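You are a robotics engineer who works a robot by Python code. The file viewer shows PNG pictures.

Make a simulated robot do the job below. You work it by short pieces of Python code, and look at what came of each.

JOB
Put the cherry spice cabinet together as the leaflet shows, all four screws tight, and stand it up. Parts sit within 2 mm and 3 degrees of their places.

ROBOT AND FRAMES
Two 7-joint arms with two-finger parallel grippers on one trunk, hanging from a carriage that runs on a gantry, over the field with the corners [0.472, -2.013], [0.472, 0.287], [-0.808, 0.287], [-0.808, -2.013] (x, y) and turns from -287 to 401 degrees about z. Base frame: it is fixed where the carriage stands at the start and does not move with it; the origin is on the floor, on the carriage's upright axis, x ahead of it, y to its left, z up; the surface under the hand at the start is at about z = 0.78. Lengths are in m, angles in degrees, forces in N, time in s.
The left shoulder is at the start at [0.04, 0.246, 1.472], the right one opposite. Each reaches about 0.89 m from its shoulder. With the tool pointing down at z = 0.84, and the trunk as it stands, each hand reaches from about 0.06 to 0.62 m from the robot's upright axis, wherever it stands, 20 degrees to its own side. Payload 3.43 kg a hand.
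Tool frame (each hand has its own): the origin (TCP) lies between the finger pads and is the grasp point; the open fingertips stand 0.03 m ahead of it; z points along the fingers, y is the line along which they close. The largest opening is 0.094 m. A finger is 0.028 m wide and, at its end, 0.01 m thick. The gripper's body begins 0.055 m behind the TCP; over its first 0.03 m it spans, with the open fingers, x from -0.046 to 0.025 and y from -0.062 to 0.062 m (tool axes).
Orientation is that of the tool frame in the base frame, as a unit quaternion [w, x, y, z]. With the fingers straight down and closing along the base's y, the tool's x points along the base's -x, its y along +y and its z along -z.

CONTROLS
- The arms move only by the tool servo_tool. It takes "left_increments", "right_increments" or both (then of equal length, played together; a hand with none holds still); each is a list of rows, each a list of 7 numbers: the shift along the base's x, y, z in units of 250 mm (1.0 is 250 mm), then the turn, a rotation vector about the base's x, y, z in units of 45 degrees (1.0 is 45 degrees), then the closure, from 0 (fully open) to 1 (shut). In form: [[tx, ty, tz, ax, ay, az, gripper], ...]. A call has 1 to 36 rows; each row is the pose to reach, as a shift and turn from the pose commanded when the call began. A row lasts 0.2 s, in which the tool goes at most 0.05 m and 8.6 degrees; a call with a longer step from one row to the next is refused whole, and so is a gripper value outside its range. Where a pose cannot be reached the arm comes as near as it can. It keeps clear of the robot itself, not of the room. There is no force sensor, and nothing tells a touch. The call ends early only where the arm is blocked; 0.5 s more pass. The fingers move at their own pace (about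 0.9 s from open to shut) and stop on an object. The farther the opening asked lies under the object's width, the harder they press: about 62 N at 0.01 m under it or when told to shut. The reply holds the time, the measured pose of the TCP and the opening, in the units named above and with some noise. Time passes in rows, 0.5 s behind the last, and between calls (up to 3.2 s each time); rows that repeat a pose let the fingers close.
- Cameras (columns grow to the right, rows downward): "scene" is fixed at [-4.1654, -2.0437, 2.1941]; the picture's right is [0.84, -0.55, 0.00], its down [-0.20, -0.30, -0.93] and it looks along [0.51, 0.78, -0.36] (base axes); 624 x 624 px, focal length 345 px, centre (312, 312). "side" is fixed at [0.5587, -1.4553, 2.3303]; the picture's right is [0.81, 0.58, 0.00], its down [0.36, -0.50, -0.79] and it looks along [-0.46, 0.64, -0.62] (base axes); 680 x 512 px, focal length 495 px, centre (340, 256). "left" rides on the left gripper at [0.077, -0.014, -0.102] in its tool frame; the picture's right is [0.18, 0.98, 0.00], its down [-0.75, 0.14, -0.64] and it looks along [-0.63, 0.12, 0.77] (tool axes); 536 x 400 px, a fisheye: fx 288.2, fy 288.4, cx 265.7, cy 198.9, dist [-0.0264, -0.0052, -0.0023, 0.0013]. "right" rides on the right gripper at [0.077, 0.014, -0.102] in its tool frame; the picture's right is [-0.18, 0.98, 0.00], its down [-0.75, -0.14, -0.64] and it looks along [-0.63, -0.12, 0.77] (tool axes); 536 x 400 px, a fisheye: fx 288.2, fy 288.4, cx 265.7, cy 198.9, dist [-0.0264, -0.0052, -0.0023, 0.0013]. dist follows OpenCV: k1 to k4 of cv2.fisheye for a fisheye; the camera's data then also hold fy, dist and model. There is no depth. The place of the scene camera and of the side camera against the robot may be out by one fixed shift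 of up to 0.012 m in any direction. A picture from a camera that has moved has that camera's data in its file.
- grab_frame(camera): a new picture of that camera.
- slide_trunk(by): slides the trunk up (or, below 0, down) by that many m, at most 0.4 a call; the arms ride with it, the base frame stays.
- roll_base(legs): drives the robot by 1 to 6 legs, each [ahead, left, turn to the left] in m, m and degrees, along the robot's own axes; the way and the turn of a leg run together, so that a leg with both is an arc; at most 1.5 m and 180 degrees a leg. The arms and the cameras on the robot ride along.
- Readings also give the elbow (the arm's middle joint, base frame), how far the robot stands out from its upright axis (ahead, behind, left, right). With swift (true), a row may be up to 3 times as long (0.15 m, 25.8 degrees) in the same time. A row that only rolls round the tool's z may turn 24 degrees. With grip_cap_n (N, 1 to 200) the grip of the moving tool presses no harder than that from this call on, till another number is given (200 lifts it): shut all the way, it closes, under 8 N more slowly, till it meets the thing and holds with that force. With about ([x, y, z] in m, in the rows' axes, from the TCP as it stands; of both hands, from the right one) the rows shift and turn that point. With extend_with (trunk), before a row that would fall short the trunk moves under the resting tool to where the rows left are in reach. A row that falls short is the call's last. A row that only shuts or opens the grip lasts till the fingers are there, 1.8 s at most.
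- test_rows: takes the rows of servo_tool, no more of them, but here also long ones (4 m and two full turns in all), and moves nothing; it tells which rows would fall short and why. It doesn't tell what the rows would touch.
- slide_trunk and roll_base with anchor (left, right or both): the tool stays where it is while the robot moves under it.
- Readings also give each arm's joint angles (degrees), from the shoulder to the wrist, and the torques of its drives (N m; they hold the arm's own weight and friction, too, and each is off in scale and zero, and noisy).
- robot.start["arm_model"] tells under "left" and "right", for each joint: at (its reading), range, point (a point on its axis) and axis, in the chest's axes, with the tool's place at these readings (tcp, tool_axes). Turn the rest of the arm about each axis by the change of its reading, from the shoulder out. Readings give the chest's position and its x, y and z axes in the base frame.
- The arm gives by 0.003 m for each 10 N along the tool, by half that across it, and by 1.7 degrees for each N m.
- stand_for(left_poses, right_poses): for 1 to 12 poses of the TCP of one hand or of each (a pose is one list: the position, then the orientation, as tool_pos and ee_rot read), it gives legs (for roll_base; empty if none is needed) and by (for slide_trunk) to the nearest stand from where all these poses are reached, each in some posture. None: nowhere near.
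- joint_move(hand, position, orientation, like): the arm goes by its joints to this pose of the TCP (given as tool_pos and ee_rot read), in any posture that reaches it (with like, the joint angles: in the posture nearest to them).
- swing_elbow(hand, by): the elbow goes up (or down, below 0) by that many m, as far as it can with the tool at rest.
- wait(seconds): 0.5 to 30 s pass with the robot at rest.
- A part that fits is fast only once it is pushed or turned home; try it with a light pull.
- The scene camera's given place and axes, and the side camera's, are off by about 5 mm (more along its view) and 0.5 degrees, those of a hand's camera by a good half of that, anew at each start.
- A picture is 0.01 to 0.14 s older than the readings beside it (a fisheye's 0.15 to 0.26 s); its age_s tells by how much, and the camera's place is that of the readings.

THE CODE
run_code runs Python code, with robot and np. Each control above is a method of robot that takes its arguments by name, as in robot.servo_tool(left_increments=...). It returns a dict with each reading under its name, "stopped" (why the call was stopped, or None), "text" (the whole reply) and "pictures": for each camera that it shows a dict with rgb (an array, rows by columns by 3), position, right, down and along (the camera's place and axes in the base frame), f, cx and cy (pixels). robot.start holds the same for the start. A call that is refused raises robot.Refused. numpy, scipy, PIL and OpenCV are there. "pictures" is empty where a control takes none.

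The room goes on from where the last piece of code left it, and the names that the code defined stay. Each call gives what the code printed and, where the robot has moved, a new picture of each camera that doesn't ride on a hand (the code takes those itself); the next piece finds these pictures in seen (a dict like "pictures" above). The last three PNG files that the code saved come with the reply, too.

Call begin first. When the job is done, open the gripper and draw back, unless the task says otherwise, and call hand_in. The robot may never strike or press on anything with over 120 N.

Request:
begin()

```text
The code runs in /workdir/runs/start0.
clock: 0.0
left_tool_pos: [0.4622, -0.0191, 1.0897]
left_ee_rot: [0.0, 0.0, 1.0, 0.0]
left_opening: 0.0937
left_joint angles: [19.4, -10.1, -32.5, 91.1, 5.7, -112.9, 28.6]
left_joint torques: [14.82, -9.31, 0.26, 9.08, 0.0, -0.04, 0.07]
left_elbow: [0.1733, 0.1693, 1.1691]
right_tool_pos: [0.4417, -0.391, 1.0205]
right_ee_rot: [0.0, 0.0, 1.0, -0.001]
right_opening: 0.0938
right_joint angles: [39.2, 55.9, -50.3, 88.7, -83.6, -25.7, 111.8]
right_joint torques: [14.86, 8.92, 7.88, 3.56, 0.05, 0.09, -0.01]
right_elbow: [0.19, -0.5128, 1.3233]
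trunk travel left (down, up): [-0.625, 0.156]
robot x, y, heading: [0.0, 0.0027, 0.1]
stands out: [0.515, 0.094, 0.313, 0.592]
chest position: [-0.0002, 0.0001, 1.4711]
chest axes: [[1.0, 0.0, 0.0], [0.0, 1.0, 0.0], [0.0, 0.0, 1.0]]
at 0 s; pictures: scene, side
```

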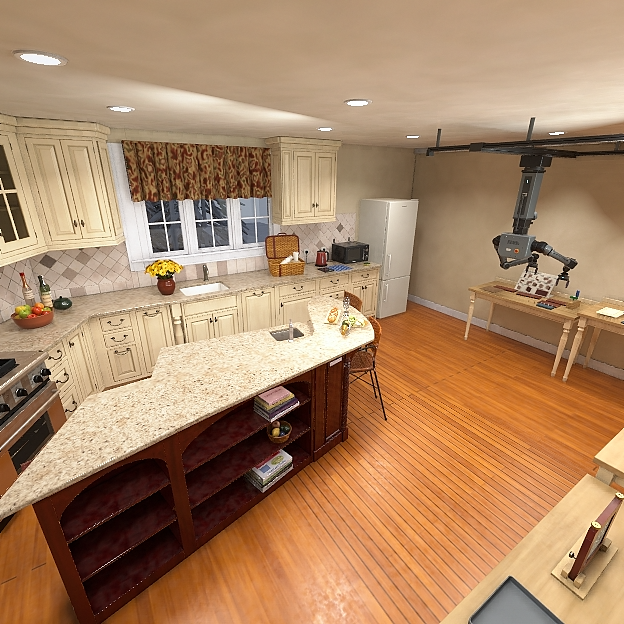

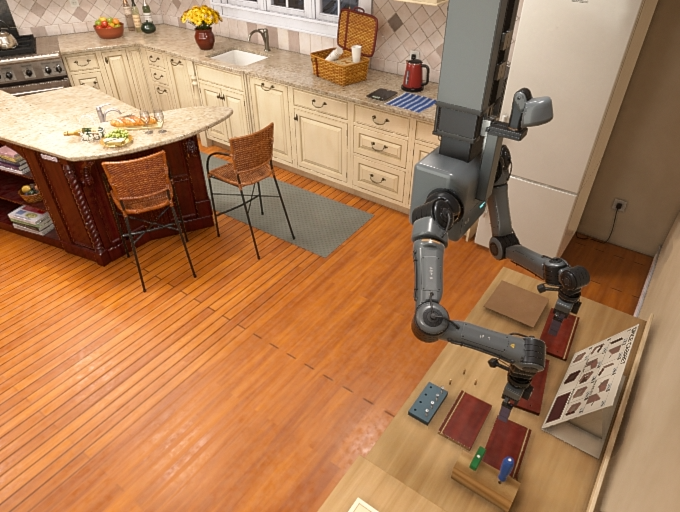

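```python
from PIL import Image
import cv2, json
def show(name, p, scale=1, crop=None):
    im = p['rgb'] if isinstance(p, dict) else p
    if crop is not None:
        x0,y0,x1,y1=crop
        im=im[y0:y1,x0:x1]
    im=Image.fromarray(np.asarray(im).astype(np.uint8))
    if scale!=1: im=im.resize((int(im.width*scale),int(im.height*scale)),Image.BICUBIC)
    im.save(name+'.png')
def grab(c):
    r=robot.grab_frame(camera=c)
    return r['pictures'][c]
print(robot.start.keys())
print(robot.start['arm_model'])
L=grab('left');R=grab('right')
print({k:v for k,v in L.items() if k!='rgb'})
show('l',L,2);show('r',R,2)
S=robot.start['pictures']['side']
show('s',S,3,(380,240,680,512))
```

```text
dict_keys(['stopped', 'text', 'clock', 'left_tool_pos', 'left_ee_rot', 'left_opening', 'left_joint angles', 'left_joint torques', 'left_elbow', 'right_tool_pos', 'right_ee_rot', 'right_opening', 'right_joint angles', 'right_joint torques', 'right_elbow', 'trunk travel left (down, up)', 'robot x, y, heading', 'stands out', 'chest position', 'chest axes', 'pictures', 'arm_model'])
{'left': {'at': [19.39, -10.14, -32.51, 91.13, 5.66, -112.92, 28.6], 'range': [[-66.0, 170.0], [-23.0, 147.0], [-147.0, 147.0], [2.0, 144.0], [-84.0, 84.0], [-115.0, 115.0], [-172.0, 172.0]], 'point': [[0.04, 0.1732, 0.0], [0.04, 0.2462, 0.0], [0.0732, 0.2283, -0.0944], [0.1746, 0.17, -0.303], [0.3997, 0.0155, -0.2222], [0.4629, -0.019, -0.1917], [0.4629, -0.019, -0.2467]], 'axis': [[0.0, -1.0, 0.0], [0.9433, 0.0, 0.332], [-0.3269, 0.176, 0.9285], [-0.5562, -0.8302, -0.0384], [-0.3419, 0.1864, 0.9211], [-0.4787, -0.878, 0.0], [0.0, 0.0, 1.0]], 'slides': [False, False, False, False, False, False, False], 'tcp': [0.4629, -0.019, -0.3817], 'tool_axes': [[-1.0, 0.0001, 0.0], [0.0001, 1.0, 0.0], [0.0, 0.0, -1.0]]}, 'right':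 {'at': [39.25, 55.86, -50.33, 88.71, -83.65, -25.71, 111.77], 'range': [[-66.0, 170.0], [-23.0, 147.0], [-147.0, 147.0], [2.0, 144.0], [-84.0, 84.0], [-115.0, 115.0], [-172.0, 172.0]], 'point': [[0.04, -0.1732, 0.0], [0.04, -0.2462, 0.0], [0.0761, -0.3303, -0.0442], [0.1884, -0.5131, -0.15], [0.455, -0.4223, -0.1917], [0.4425, -0.3909, -0.2621], [0.4426, -0.3909, -0.3171]], 'axis': [[0.0, -1.0, 0.0], [-0.7744, 0.0, -0.6327], [0.3551, -0.8276, -0.4346], [0.2618, -0.3583, 0.8961], [0.3348, -0.8371, -0.4325], [0.9286, 0.3711, 0.0005], [0.001, -0.0011, -1.0]], 'slides': [False, False, False, False, False, False, False], 'tcp': [0.4427, -0.3911, -0.4521], 'tool_axes': [[-1.0, -0.0003, -0.001], [-0.0003, 1.0, -0.0011], [0.001, -0.0011, -1.0]]}}
{'position': array([ 0.3863, -0.0335,  1.1915]), 'right': array([-1.834e-01,  9.830e-01,  3.000e-04]), 'down': array([0.7536, 0.1404, 0.6422]), 'along': array([ 0.6313,  0.118 , -0.7666]), 'f': 288.2, 'cx': 265.7, 'cy': 198.9, 'fy': 288.4, 'dist': array([-0.0264, -0.0052, -0.0023,  0.0013]), 'model': 'fisheye', 'age_s': 0.178}
at 0 s; pictures: l.png, r.png, s.png
```

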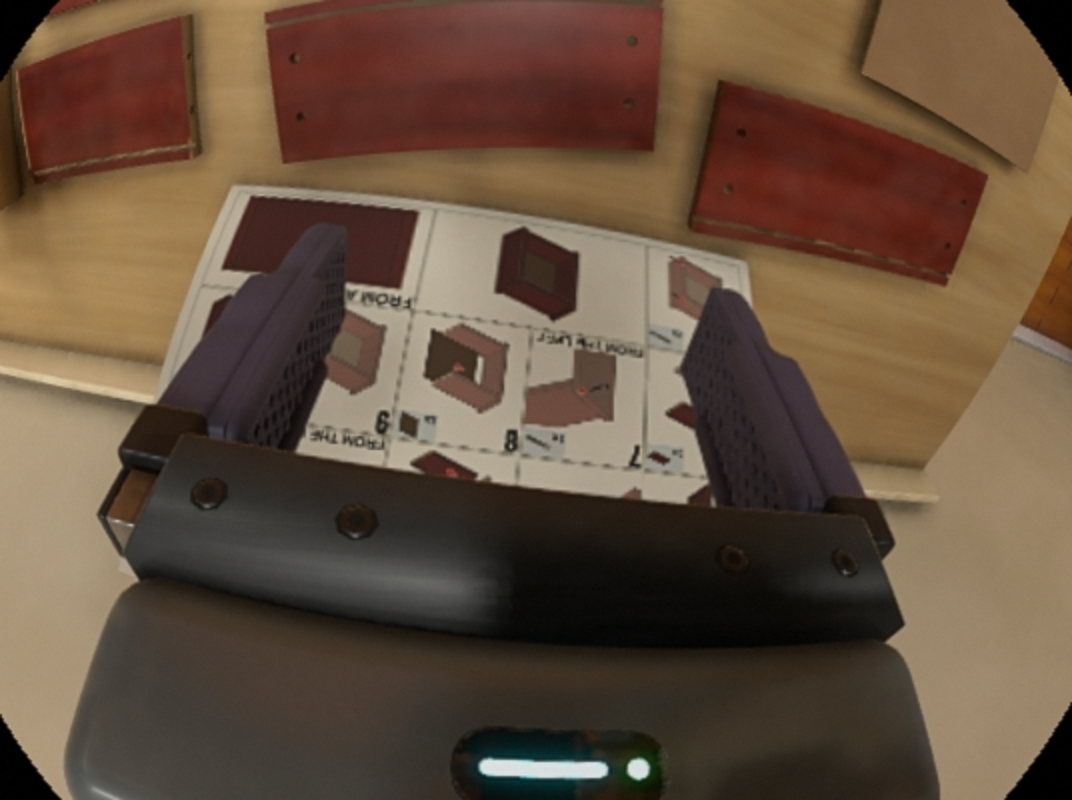

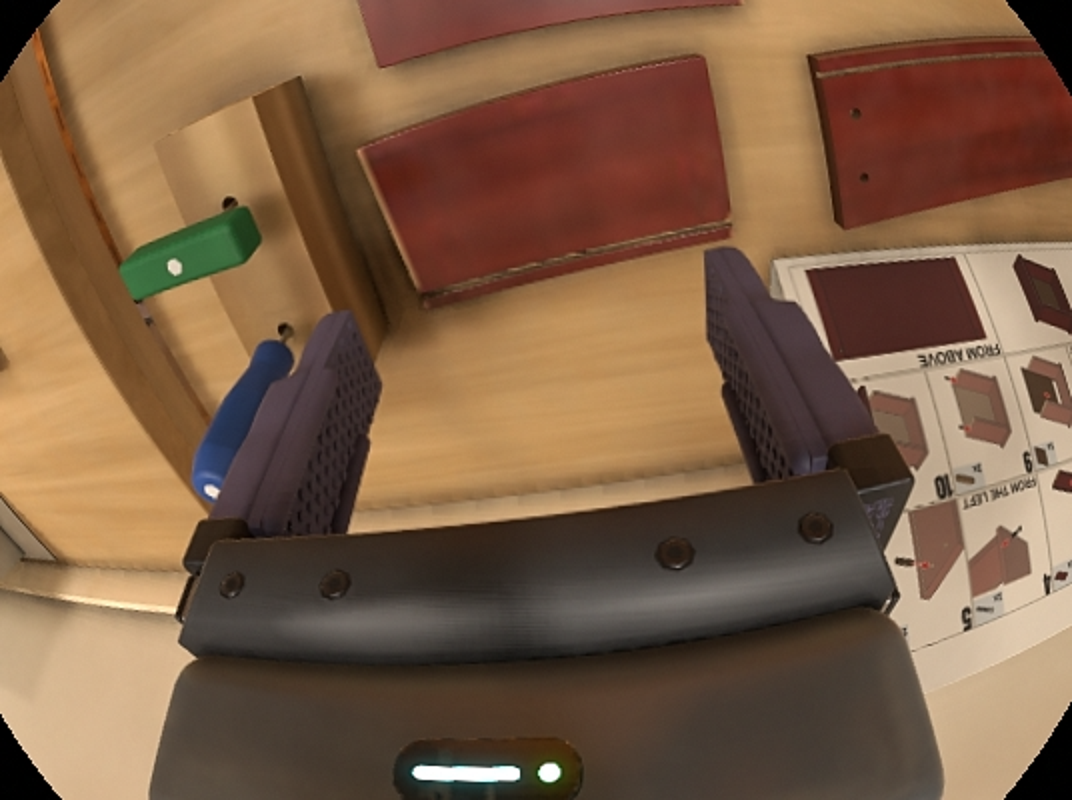

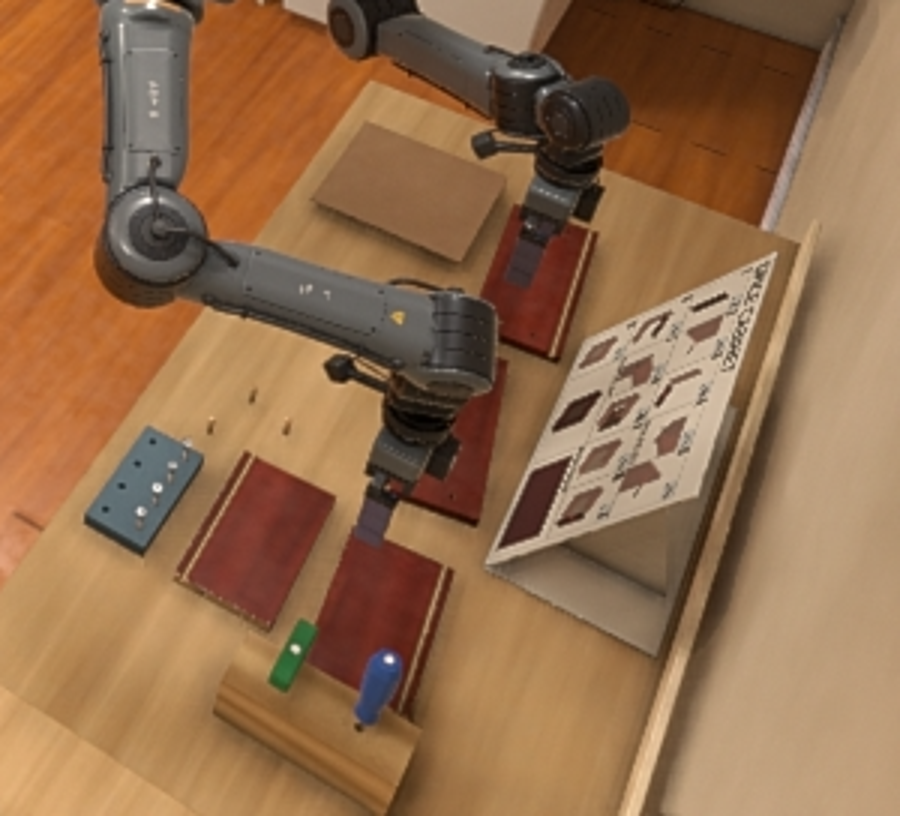

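```python
import time
from scipy.spatial.transform import Rotation as Rot
np.set_printoptions(precision=4,suppress=True,linewidth=160)
def q2R(q): return Rot.from_quat([q[1],q[2],q[3],q[0]]).as_matrix()
def R2q(R):
    x,y,z,w=Rot.from_matrix(R).as_quat(); return [float(w),float(x),float(y),float(z)]
def rv(v,deg=True): return Rot.from_rotvec(np.radians(v) if deg else v).as_matrix()
def Rx(a): return rv([a,0,0])
def Ry(a): return rv([0,a,0])
def Rz(a): return rv([0,0,a])
def A(*a): return np.array(a,float)
def unit(v): v=np.array(v,float); return v/np.linalg.norm(v)
DOWN=np.diag([-1.,1,-1])
ST={'last':robot.start}
CMD={h:{'p':np.array(robot.start[h+'_tool_pos']),'R':q2R(robot.start[h+'_ee_rot']),'g':0.0} for h in ('left','right')}
def upd(r):
    ST['last']=r; return r
def pose(h,r=None):
    r=r or ST['last']; return np.array(r[h+'_tool_pos']),q2R(r[h+'_ee_rot'])
def sync(h):
    p,R=pose(h); CMD[h]['p']=p; CMD[h]['R']=R
def grab(c):
    r=robot.grab_frame(camera=c)
    p=r['pictures'][c]
    if c+'_tool_pos' in r:
        upd(r); p['tp'],p['tR']=pose(c,r)
    p['cam']=c
    return p
def mkrows(h,wps,step=0.04,astep=7.5):
    c=CMD[h]; p0,R0=c['p'],c['R']; rows=[]; p,R,g=p0,R0,c['g']
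    for (p1,R1,g1) in wps:
        p1=p if p1 is None else np.array(p1,float); R1=R if R1 is None else R1; g1=g if g1 is None else g1
        d=Rot.from_matrix(R1@R.T).as_rotvec()
        n=max(1,int(np.ceil(max(np.linalg.norm(p1-p)/step,np.degrees(np.linalg.norm(d))/astep)-1e-9)))
        for i in range(1,n+1):
            t=i/n; rows.append((p+(p1-p)*t, Rot.from_rotvec(d*t).as_matrix()@R, g1))
        p,R,g=p1,R1,g1
    return rows
def enc(h,rows):
    c=CMD[h]; out=[]; prev=np.zeros(3)
    for p,R,g in rows:
        v=Rot.from_matrix(R@c['R'].T).as_rotvec(); a=np.linalg.norm(v)
        if a>1e-6:
            v2=v*(a-2*np.pi)/a
            if np.linalg.norm(v2-prev)<np.linalg.norm(v-prev): v=v2
        prev=v
        out.append([float(x) for x in (p-c['p'])/0.25]+[float(x) for x in np.degrees(v)/45]+[float(g)])
    return out
def play(rowsd,quiet=False,**kw):
    n=max(len(v) for v in rowsd.values())
    for h in rowsd: rowsd[h]=rowsd[h]+[rowsd[h][-1]]*(n-len(rowsd[h]))
    for i in range(0,n,20 if n>36 else 36):
        m=20 if n>36 else 36
        ch={h:v[i:i+m] for h,v in rowsd.items()}
        r=upd(robot.servo_tool(**{h+'_increments':enc(h,v) for h,v in ch.items()},**kw))
        for h,v in ch.items():
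            CMD[h]={'p':v[-1][0],'R':v[-1][1],'g':v[-1][2]}
        if r['stopped']:
            print('STOPPED',r['stopped']); print(r['text'])
            for h in ch: sync(h)
            ST['stop']=True
            raise RuntimeError('stopped')
    if not quiet:
        for h in rowsd: rep(h)
    return r
def rep(h):
    p,R=pose(h); c=CMD[h]; r=ST['last']
    print(h,'p',p,'err mm',np.round((p-c['p'])*1000,1),'rot',np.round(np.degrees(Rot.from_matrix(R@c['R'].T).as_rotvec()),1),'open',r[h+'_opening'],'q',r[h+'_joint angles'],'t',r['clock'])
def mv(h,p=None,R=None,g=None,step=0.04,astep=7.5,hold=0,**kw):
    rows=mkrows(h,[(p,R,g)],step,astep); rows+= [rows[-1]]*hold
    return play({h:rows},**kw)
def path(h,wps,step=0.04,astep=7.5,hold=0,**kw):
    rows=mkrows(h,wps,step,astep); rows+= [rows[-1]]*hold
    return play({h:rows},**kw)
def test(h,wps,step=0.15,astep=20):
    rows=mkrows(h,wps,step,astep)
    r=robot.test_rows(**{h+'_increments':enc(h,rows)})
    return r['text']
def ray(P,u,v):
    x=(u-P['cx'])/P['f']; y=(v-P['cy'])/P.get('fy',P['f'])
    if P.get('model')=='fisheye':
        td=np.hypot(x,y); k=P['dist']; t=td
        for _ in range(12): t=td/(1+k[0]*t**2+k[1]*t**4+k[2]*t**6+k[3]*t**8)
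        s=np.sin(t)/max(td,1e-9); d=A(x*s,y*s,np.cos(t))
    else: d=unit([x,y,1])
    return np.array([P['right'],P['down'],P['along']]).T@d
def proj(P,X):
    X=np.asarray(X,float); d=(X-P['position'])@np.array([P['right'],P['down'],P['along']]).T
    if P.get('model')=='fisheye':
        r=np.hypot(d[...,0],d[...,1]); t=np.arctan2(r,d[...,2]); k=P['dist']
        td=t*(1+k[0]*t**2+k[1]*t**4+k[2]*t**6+k[3]*t**8); s=td/np.maximum(r,1e-12)
        return np.stack([P['cx']+P['f']*d[...,0]*s,P['cy']+P['fy']*d[...,1]*s],-1)
    return np.stack([P['cx']+P['f']*d[...,0]/d[...,2],P['cy']+P['f']*d[...,1]/d[...,2]],-1)
def onz(P,u,v,z):
    d=ray(P,u,v); return P['position']+d*(z-P['position'][2])/d[2]
def plane_img(P,o,ex,ey,w,h,res):
    # o: top-left corner; ex: picture right; ey: picture down
    U,V=np.meshgrid(np.arange(int(w/res))*res,np.arange(int(h/res))*res)
    X=np.asarray(o)+U[...,None]*np.asarray(ex)+V[...,None]*np.asarray(ey)
    uv=proj(P,X).astype(np.float32)
    return cv2.remap(np.ascontiguousarray(P['rgb']),uv[...,0],uv[...,1],cv2.INTER_CUBIC)
def ortho(P,z,x0,x1,y0,y1,res=0.0005,grid=0.05):
    # top view: up=+x, left=+y
    im=plane_img(P,A(x1,y1,z),A(0,-1,0),A(-1,0,0),y1-y0,x1-x0,res).copy()
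    if grid:
        for x in np.arange(np.ceil(x0/grid),np.floor(x1/grid)+1)*grid:
            r=int(round((x1-x)/res)); cv2.putText(im,'%.3f'%x,(2,r-2),0,0.4,(0,255,255),1)
            for y in np.arange(np.ceil(y0/grid),np.floor(y1/grid)+1)*grid:
                c=int(round((y1-y)/res)); cv2.drawMarker(im,(c,r),(0,255,255),cv2.MARKER_CROSS,7,1)
        for y in np.arange(np.ceil(y0/grid),np.floor(y1/grid)+1)*grid:
            c=int(round((y1-y)/res)); cv2.putText(im,'%.3f'%y,(c-20,12),0,0.4,(0,255,255),1)
    return im
S0=robot.start['pictures']['side']
show('o',ortho(S0,0.78,-0.05,0.8,-0.75,0.55,0.001,0.1))
```

```text
at 0 s; pictures: o.png
```

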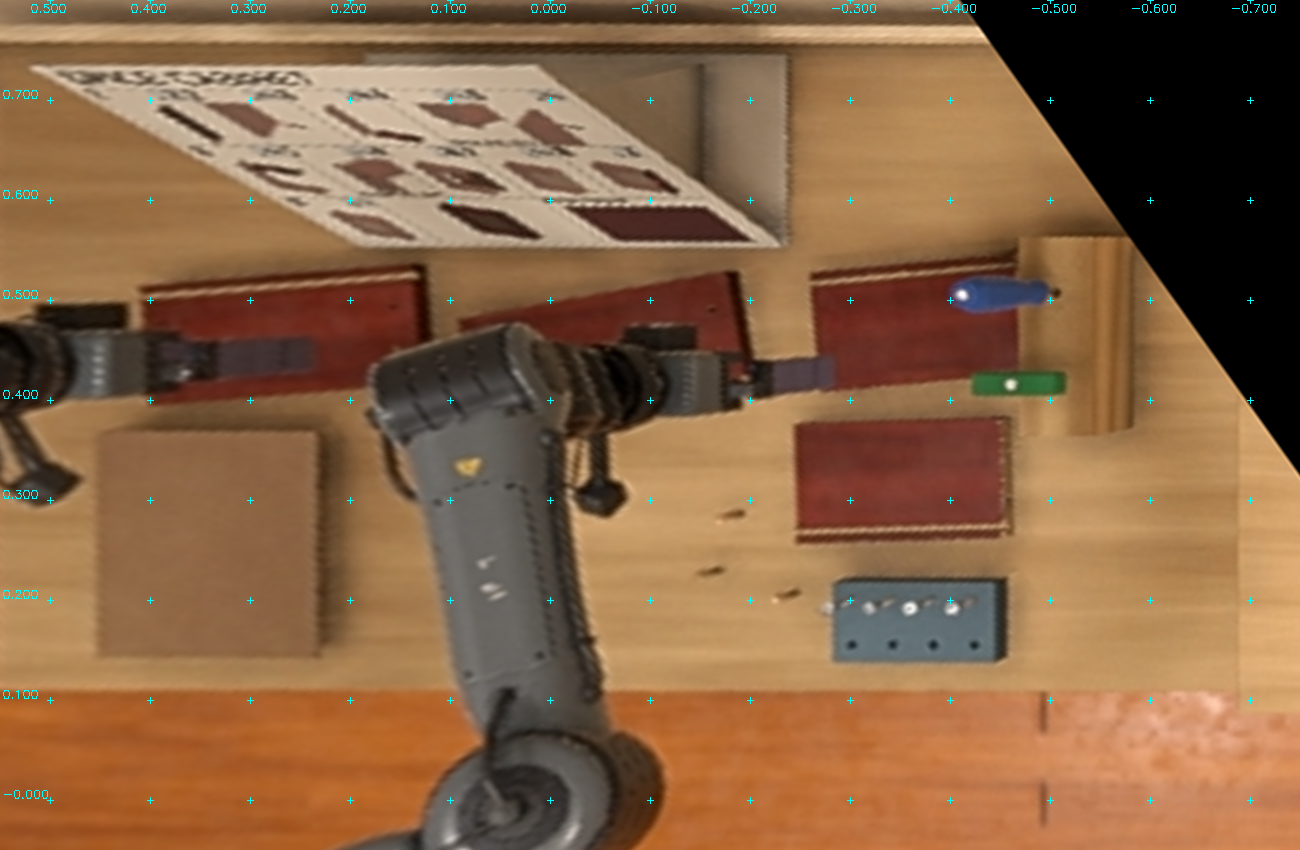

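```python
CAMO={'left':A(0.077,-0.014,-0.102),'right':A(0.077,0.014,-0.102)}
def cam2tcp(h,c,R): return np.array(c)-R@CAMO[h]
R=Ry(-35)@DOWN
print(R)
p=cam2tcp('left',(0.42,0.0,1.10),R); print(p)
print(test('left',[(p,R,0)]))
mv('left',p,R)
P=grab('left')
LO=A(0.705,0.20,1.04); LEY=unit([-0.15,0,-0.26])
show('l',P['rgb'][::-1,::-1],2)
show('o',plane_img(P,LO-LEY*0.02,A(0,-1,0),LEY,0.46,0.34,0.0004))
```

```text
[[-0.8192  0.      0.5736]
 [ 0.      1.      0.    ]
 [-0.5736  0.     -0.8192]]
[0.5416 0.014  1.0606]
every row is in reach
left p [0.5428 0.0133 1.0618] err mm [ 1.2 -0.7  1.2] rot [-0.1  0.2  0.1] open 0.0937 q [24.4, 10.2, -51.8, 93.6, 10.5, -79.1, 42.3] t 1.5
at 2 s; pictures: scene, side, l.png, o.png
```

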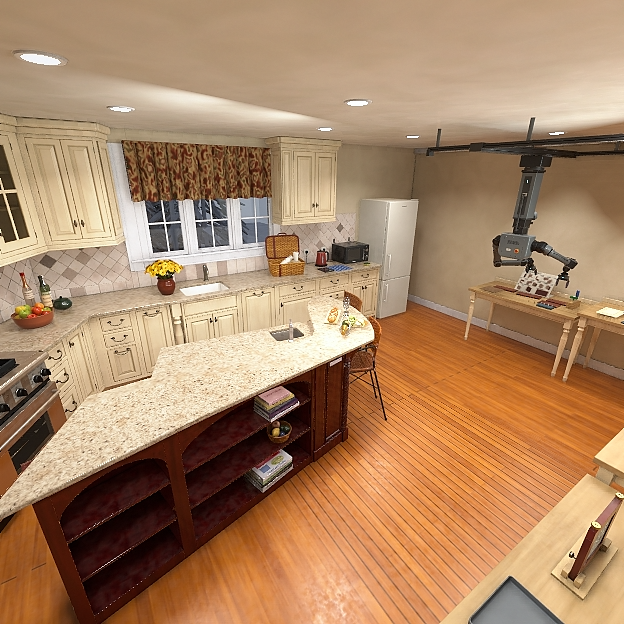

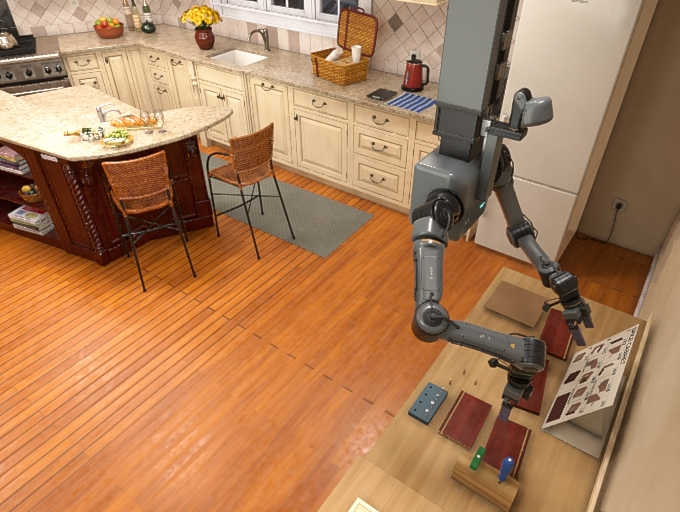

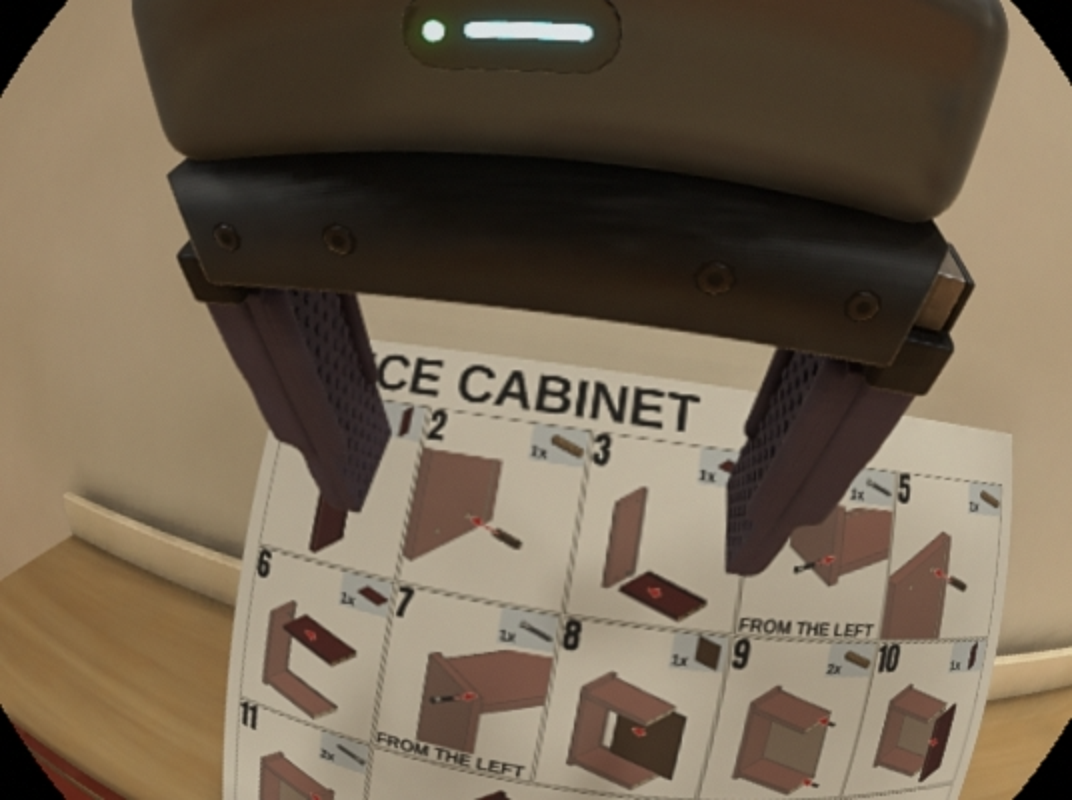

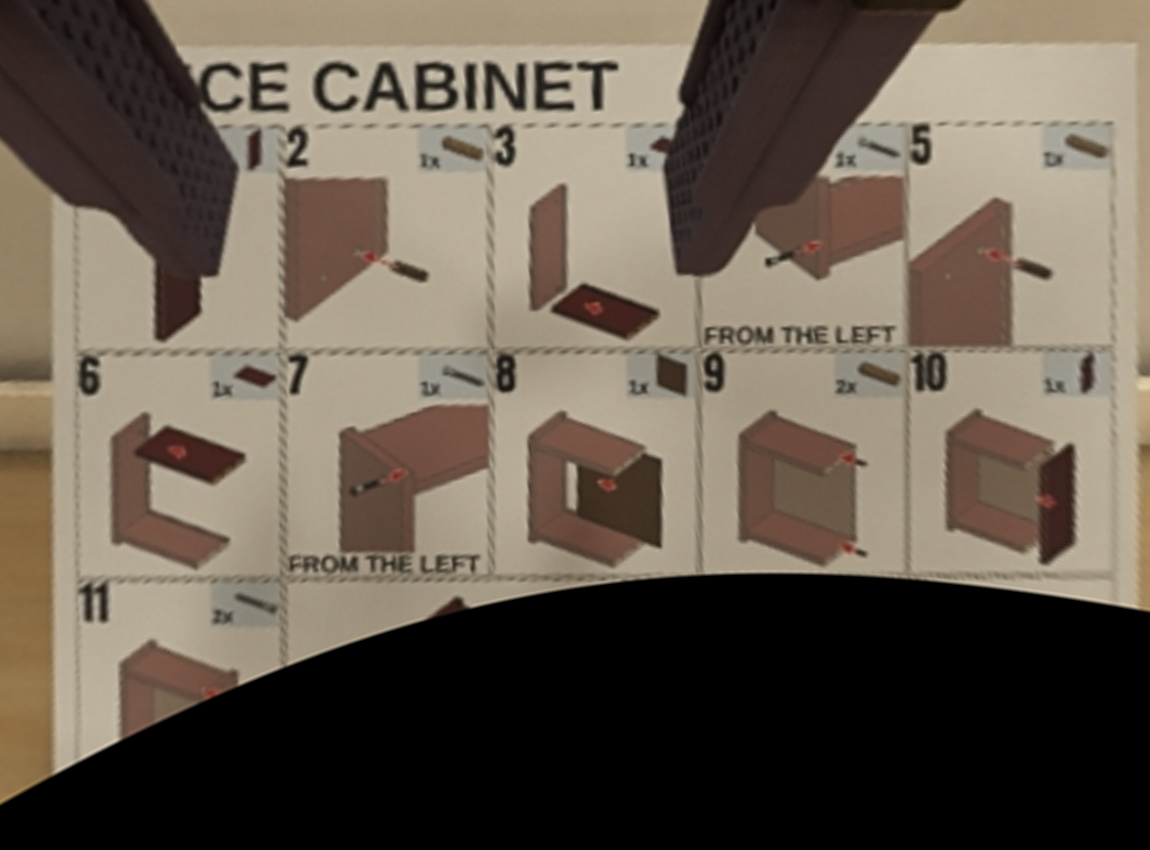

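```python
LN=unit([-0.26,0,0.15])
R=Ry(-45)@DOWN
LP={}
for row,s in enumerate([0.035,0.125]):
    for col,y in enumerate([0.125,-0.01,-0.14] if row==0 else [-0.14,-0.01,0.125]):
        p=LO+LEY*(s-0.02)+LN*0.06; p[1]=y
        mv('left',p,R,quiet=True,hold=1)
        LP[(row,y)]=grab('left')
def leafcrop(P,y,s,w=0.2,h=0.11,res=0.00025):
    o=LO+LEY*s; o[1]=y
    return plane_img(P,o,A(0,-1,0),LEY,w,h,res)
show('a',np.vstack([leafcrop(LP[(0,0.125)],0.2,0.02),leafcrop(LP[(1,0.125)],0.2,0.11)]))
show('b',np.vstack([leafcrop(LP[(0,-0.01)],0.08,0.02),leafcrop(LP[(1,-0.01)],0.08,0.11)]))
show('c',np.vstack([leafcrop(LP[(0,-0.14)],-0.05,0.02),leafcrop(LP[(1,-0.14)],-0.05,0.11)]))
rep('left')
```

```text
left p [0.6003 0.1237 0.9818] err mm [-0.3 -1.3  2.8] rot [-0.2 -0.2  0.2] open 0.0937 q [22.5, 20.4, -49.5, 82.1, 7.7, -52.0, 46.4] t 9.6
at 10 s; pictures: scene, side, a.png, b.png, c.png
```

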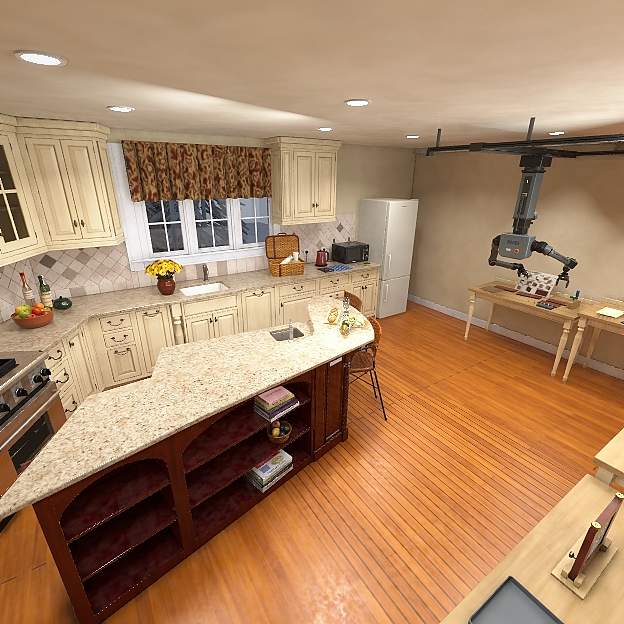

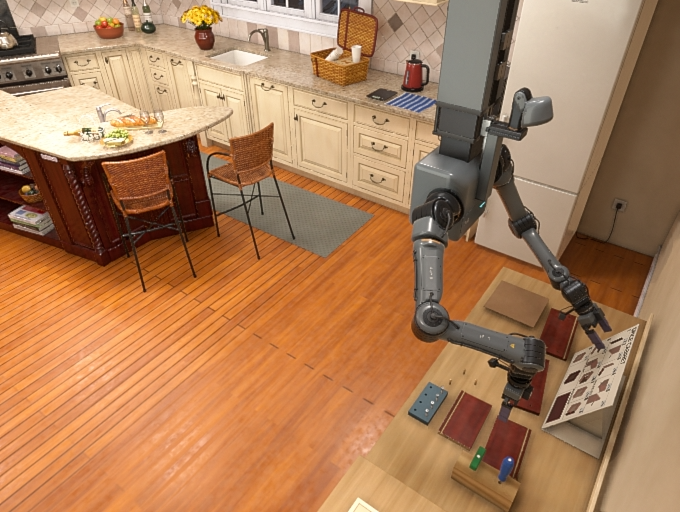

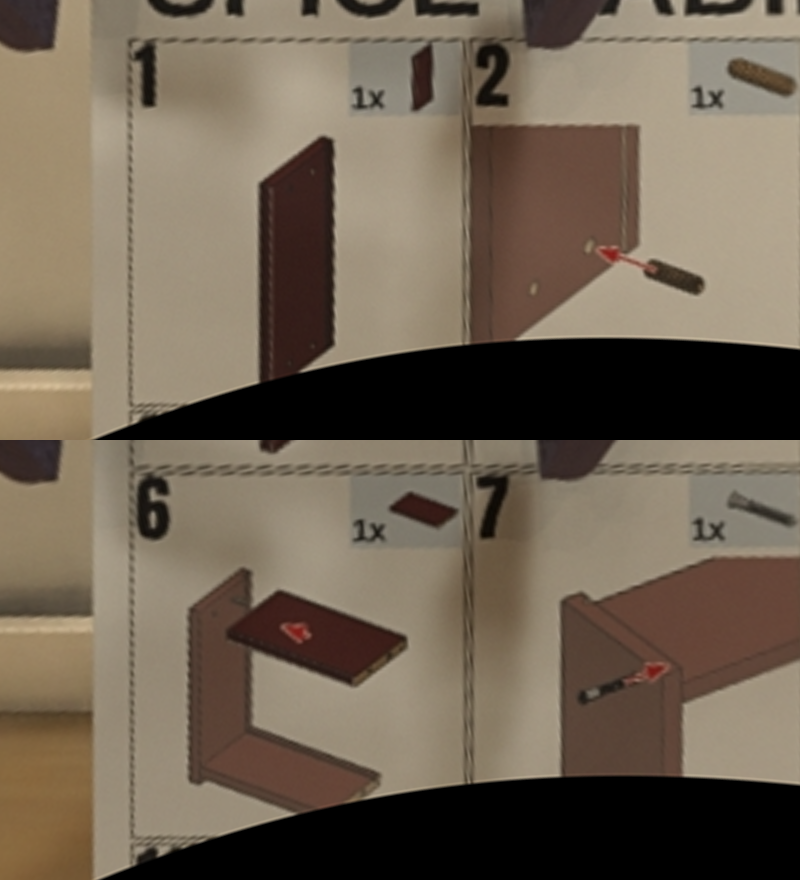

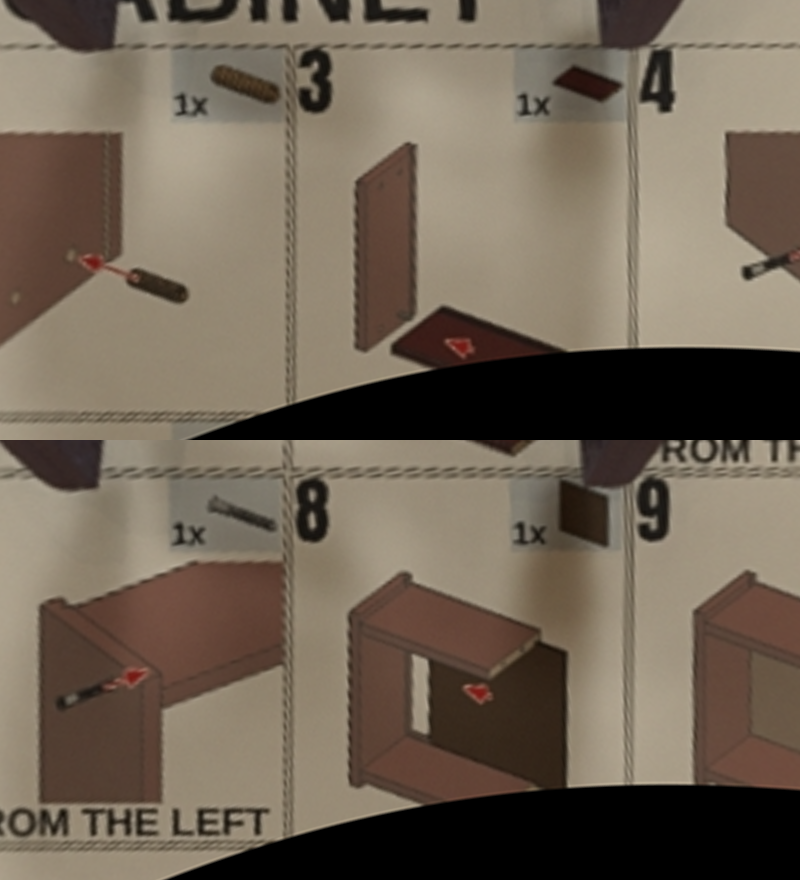

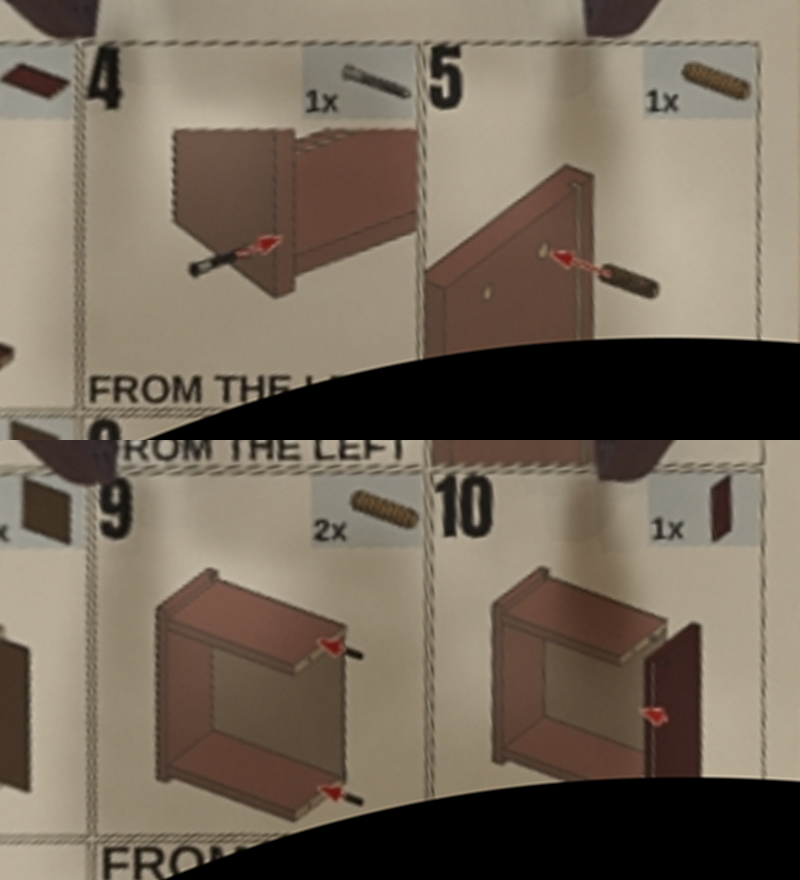

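```python
R=Ry(-30)@DOWN
for y in [0.125,-0.01,-0.14]:
    p=LO+LEY*(0.195)+LN*0.065; p[1]=y
    mv('left',p,R,quiet=True,hold=1)
    LP[(2,y)]=grab('left')
show('a',leafcrop(LP[(2,0.125)],0.21,0.19,0.22,0.12,0.0002))
show('b',leafcrop(LP[(2,-0.01)],0.12,0.19,0.22,0.12,0.0002))
show('c',leafcrop(LP[(2,-0.14)],-0.03,0.19,0.22,0.12,0.0002))
rep('left')
```

```text
left p [ 0.5533 -0.1292  0.9043] err mm [ 2.  10.8  0.7] rot [-0.2 -0.1  0.2] open 0.0937 q [38.8, -18.7, -66.6, 30.2, -0.9, -50.7, 68.8] t 13.9
at 14 s; pictures: scene, side, a.png, b.png, c.png
```

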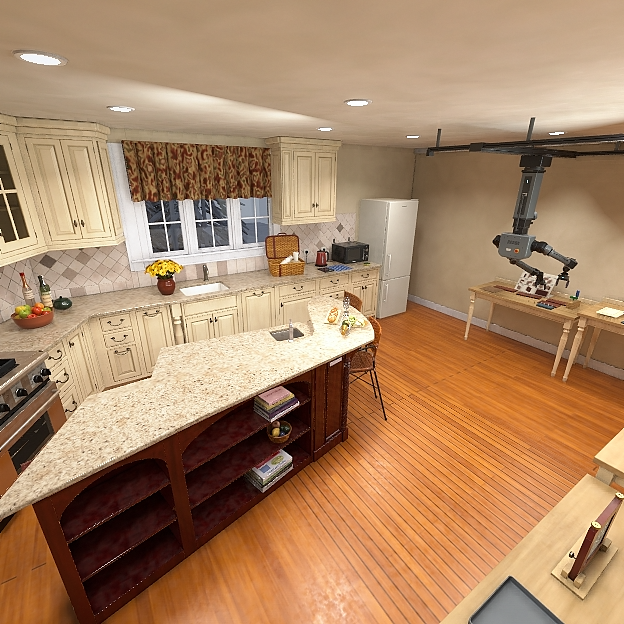

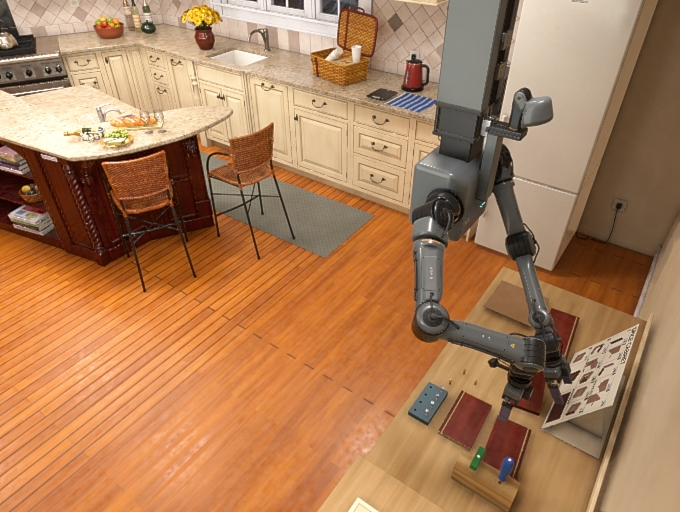

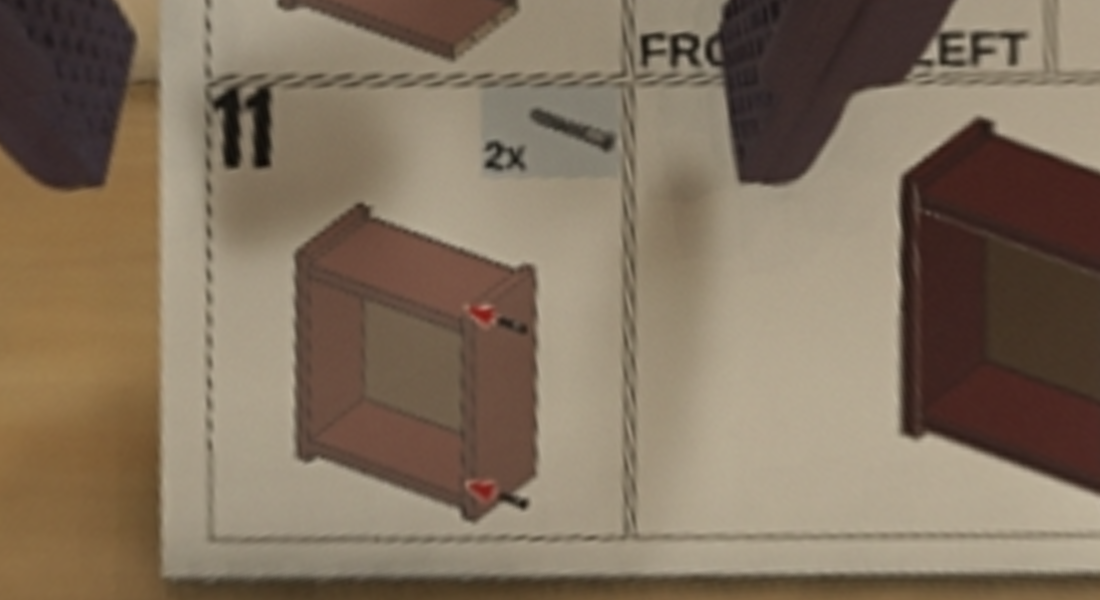

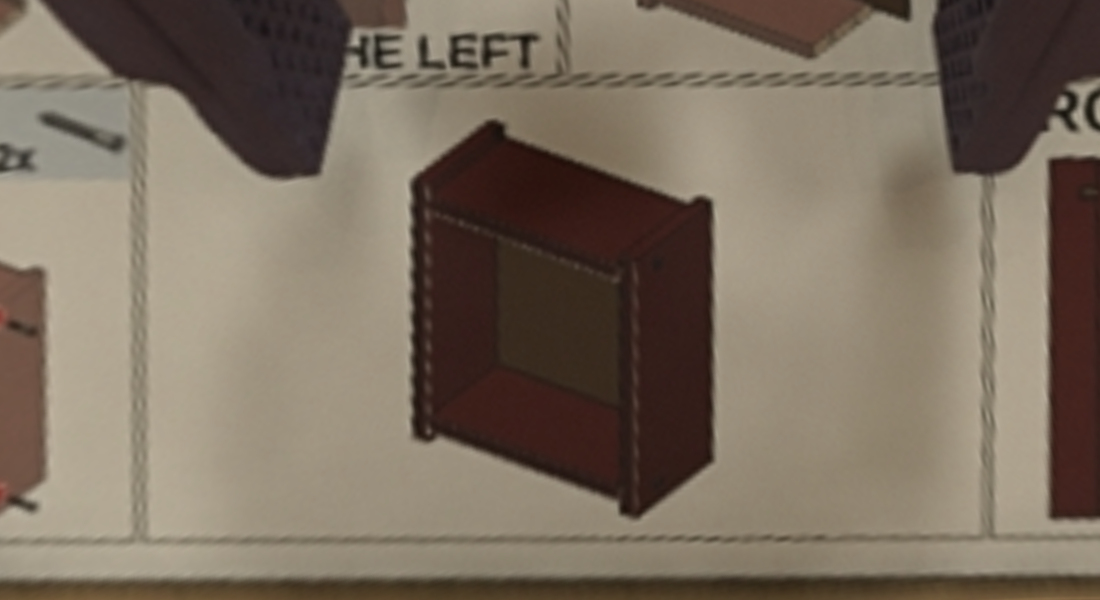

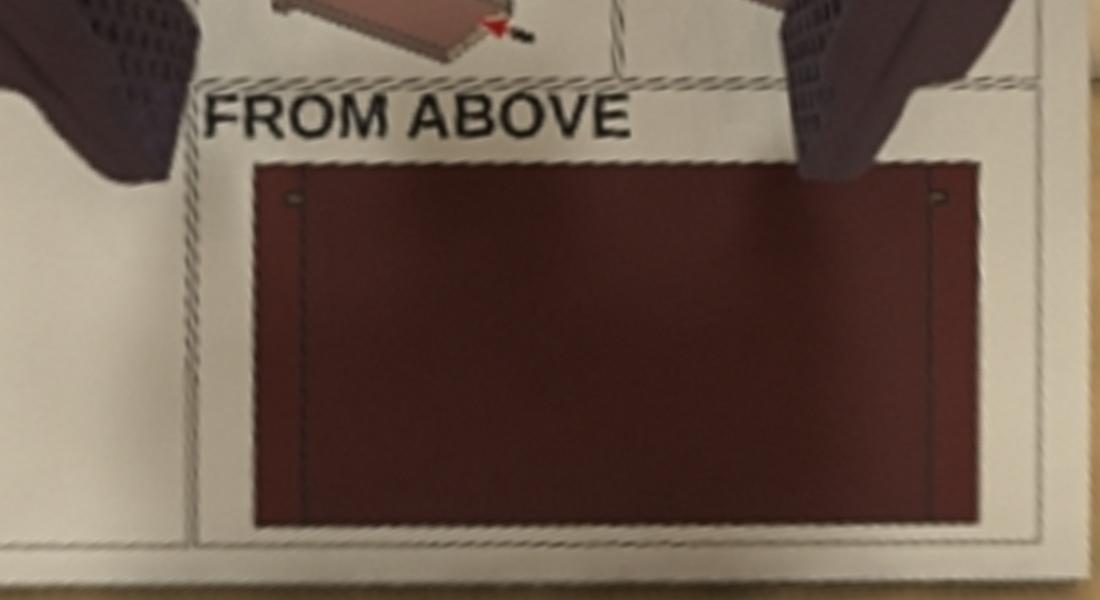

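```python
path('left',[((0.48,-0.05,1.0),Ry(-15)@DOWN,0),((0.36,0.27,1.0),DOWN,0)],hold=1)
PL1=grab('left')
mv('left',(0.22,0.27,1.0),Ry(10)@DOWN,hold=1)
PL2=grab('left')
mv('right',(0.24,-0.28,0.98),Ry(10)@DOWN,hold=1)
PR1=grab('right')
show('a',PL1['rgb'][::-1,::-1],2);show('b',PL2['rgb'][::-1,::-1],2);show('c',PR1['rgb'][::-1,::-1],2)
```

```text
left p [0.361  0.2791 1.0003] err mm [1.  9.1 0.3] rot [-0.3  0.1  0.1] open 0.0937 q [55.2, 56.5, -85.8, 110.1, -71.7, -25.8, 138.7] t 18.0
left p [0.2196 0.2837 0.9986] err mm [-0.4 13.7 -1.4] rot [ 0.1 -0.2  0.1] open 0.0937 q [49.3, 64.0, -90.6, 126.1, -74.0, -27.3, 148.4] t 19.4
right p [ 0.2432 -0.279   0.9783] err mm [ 3.2  1.  -1.7] rot [ 0.  -0.1 -0. ] open 0.0938 q [41.7, 60.3, -81.2, 119.4, -76.3, -28.1, 144.2] t 21.1
at 21 s; pictures: scene, side, a.png, b.png, c.png
```

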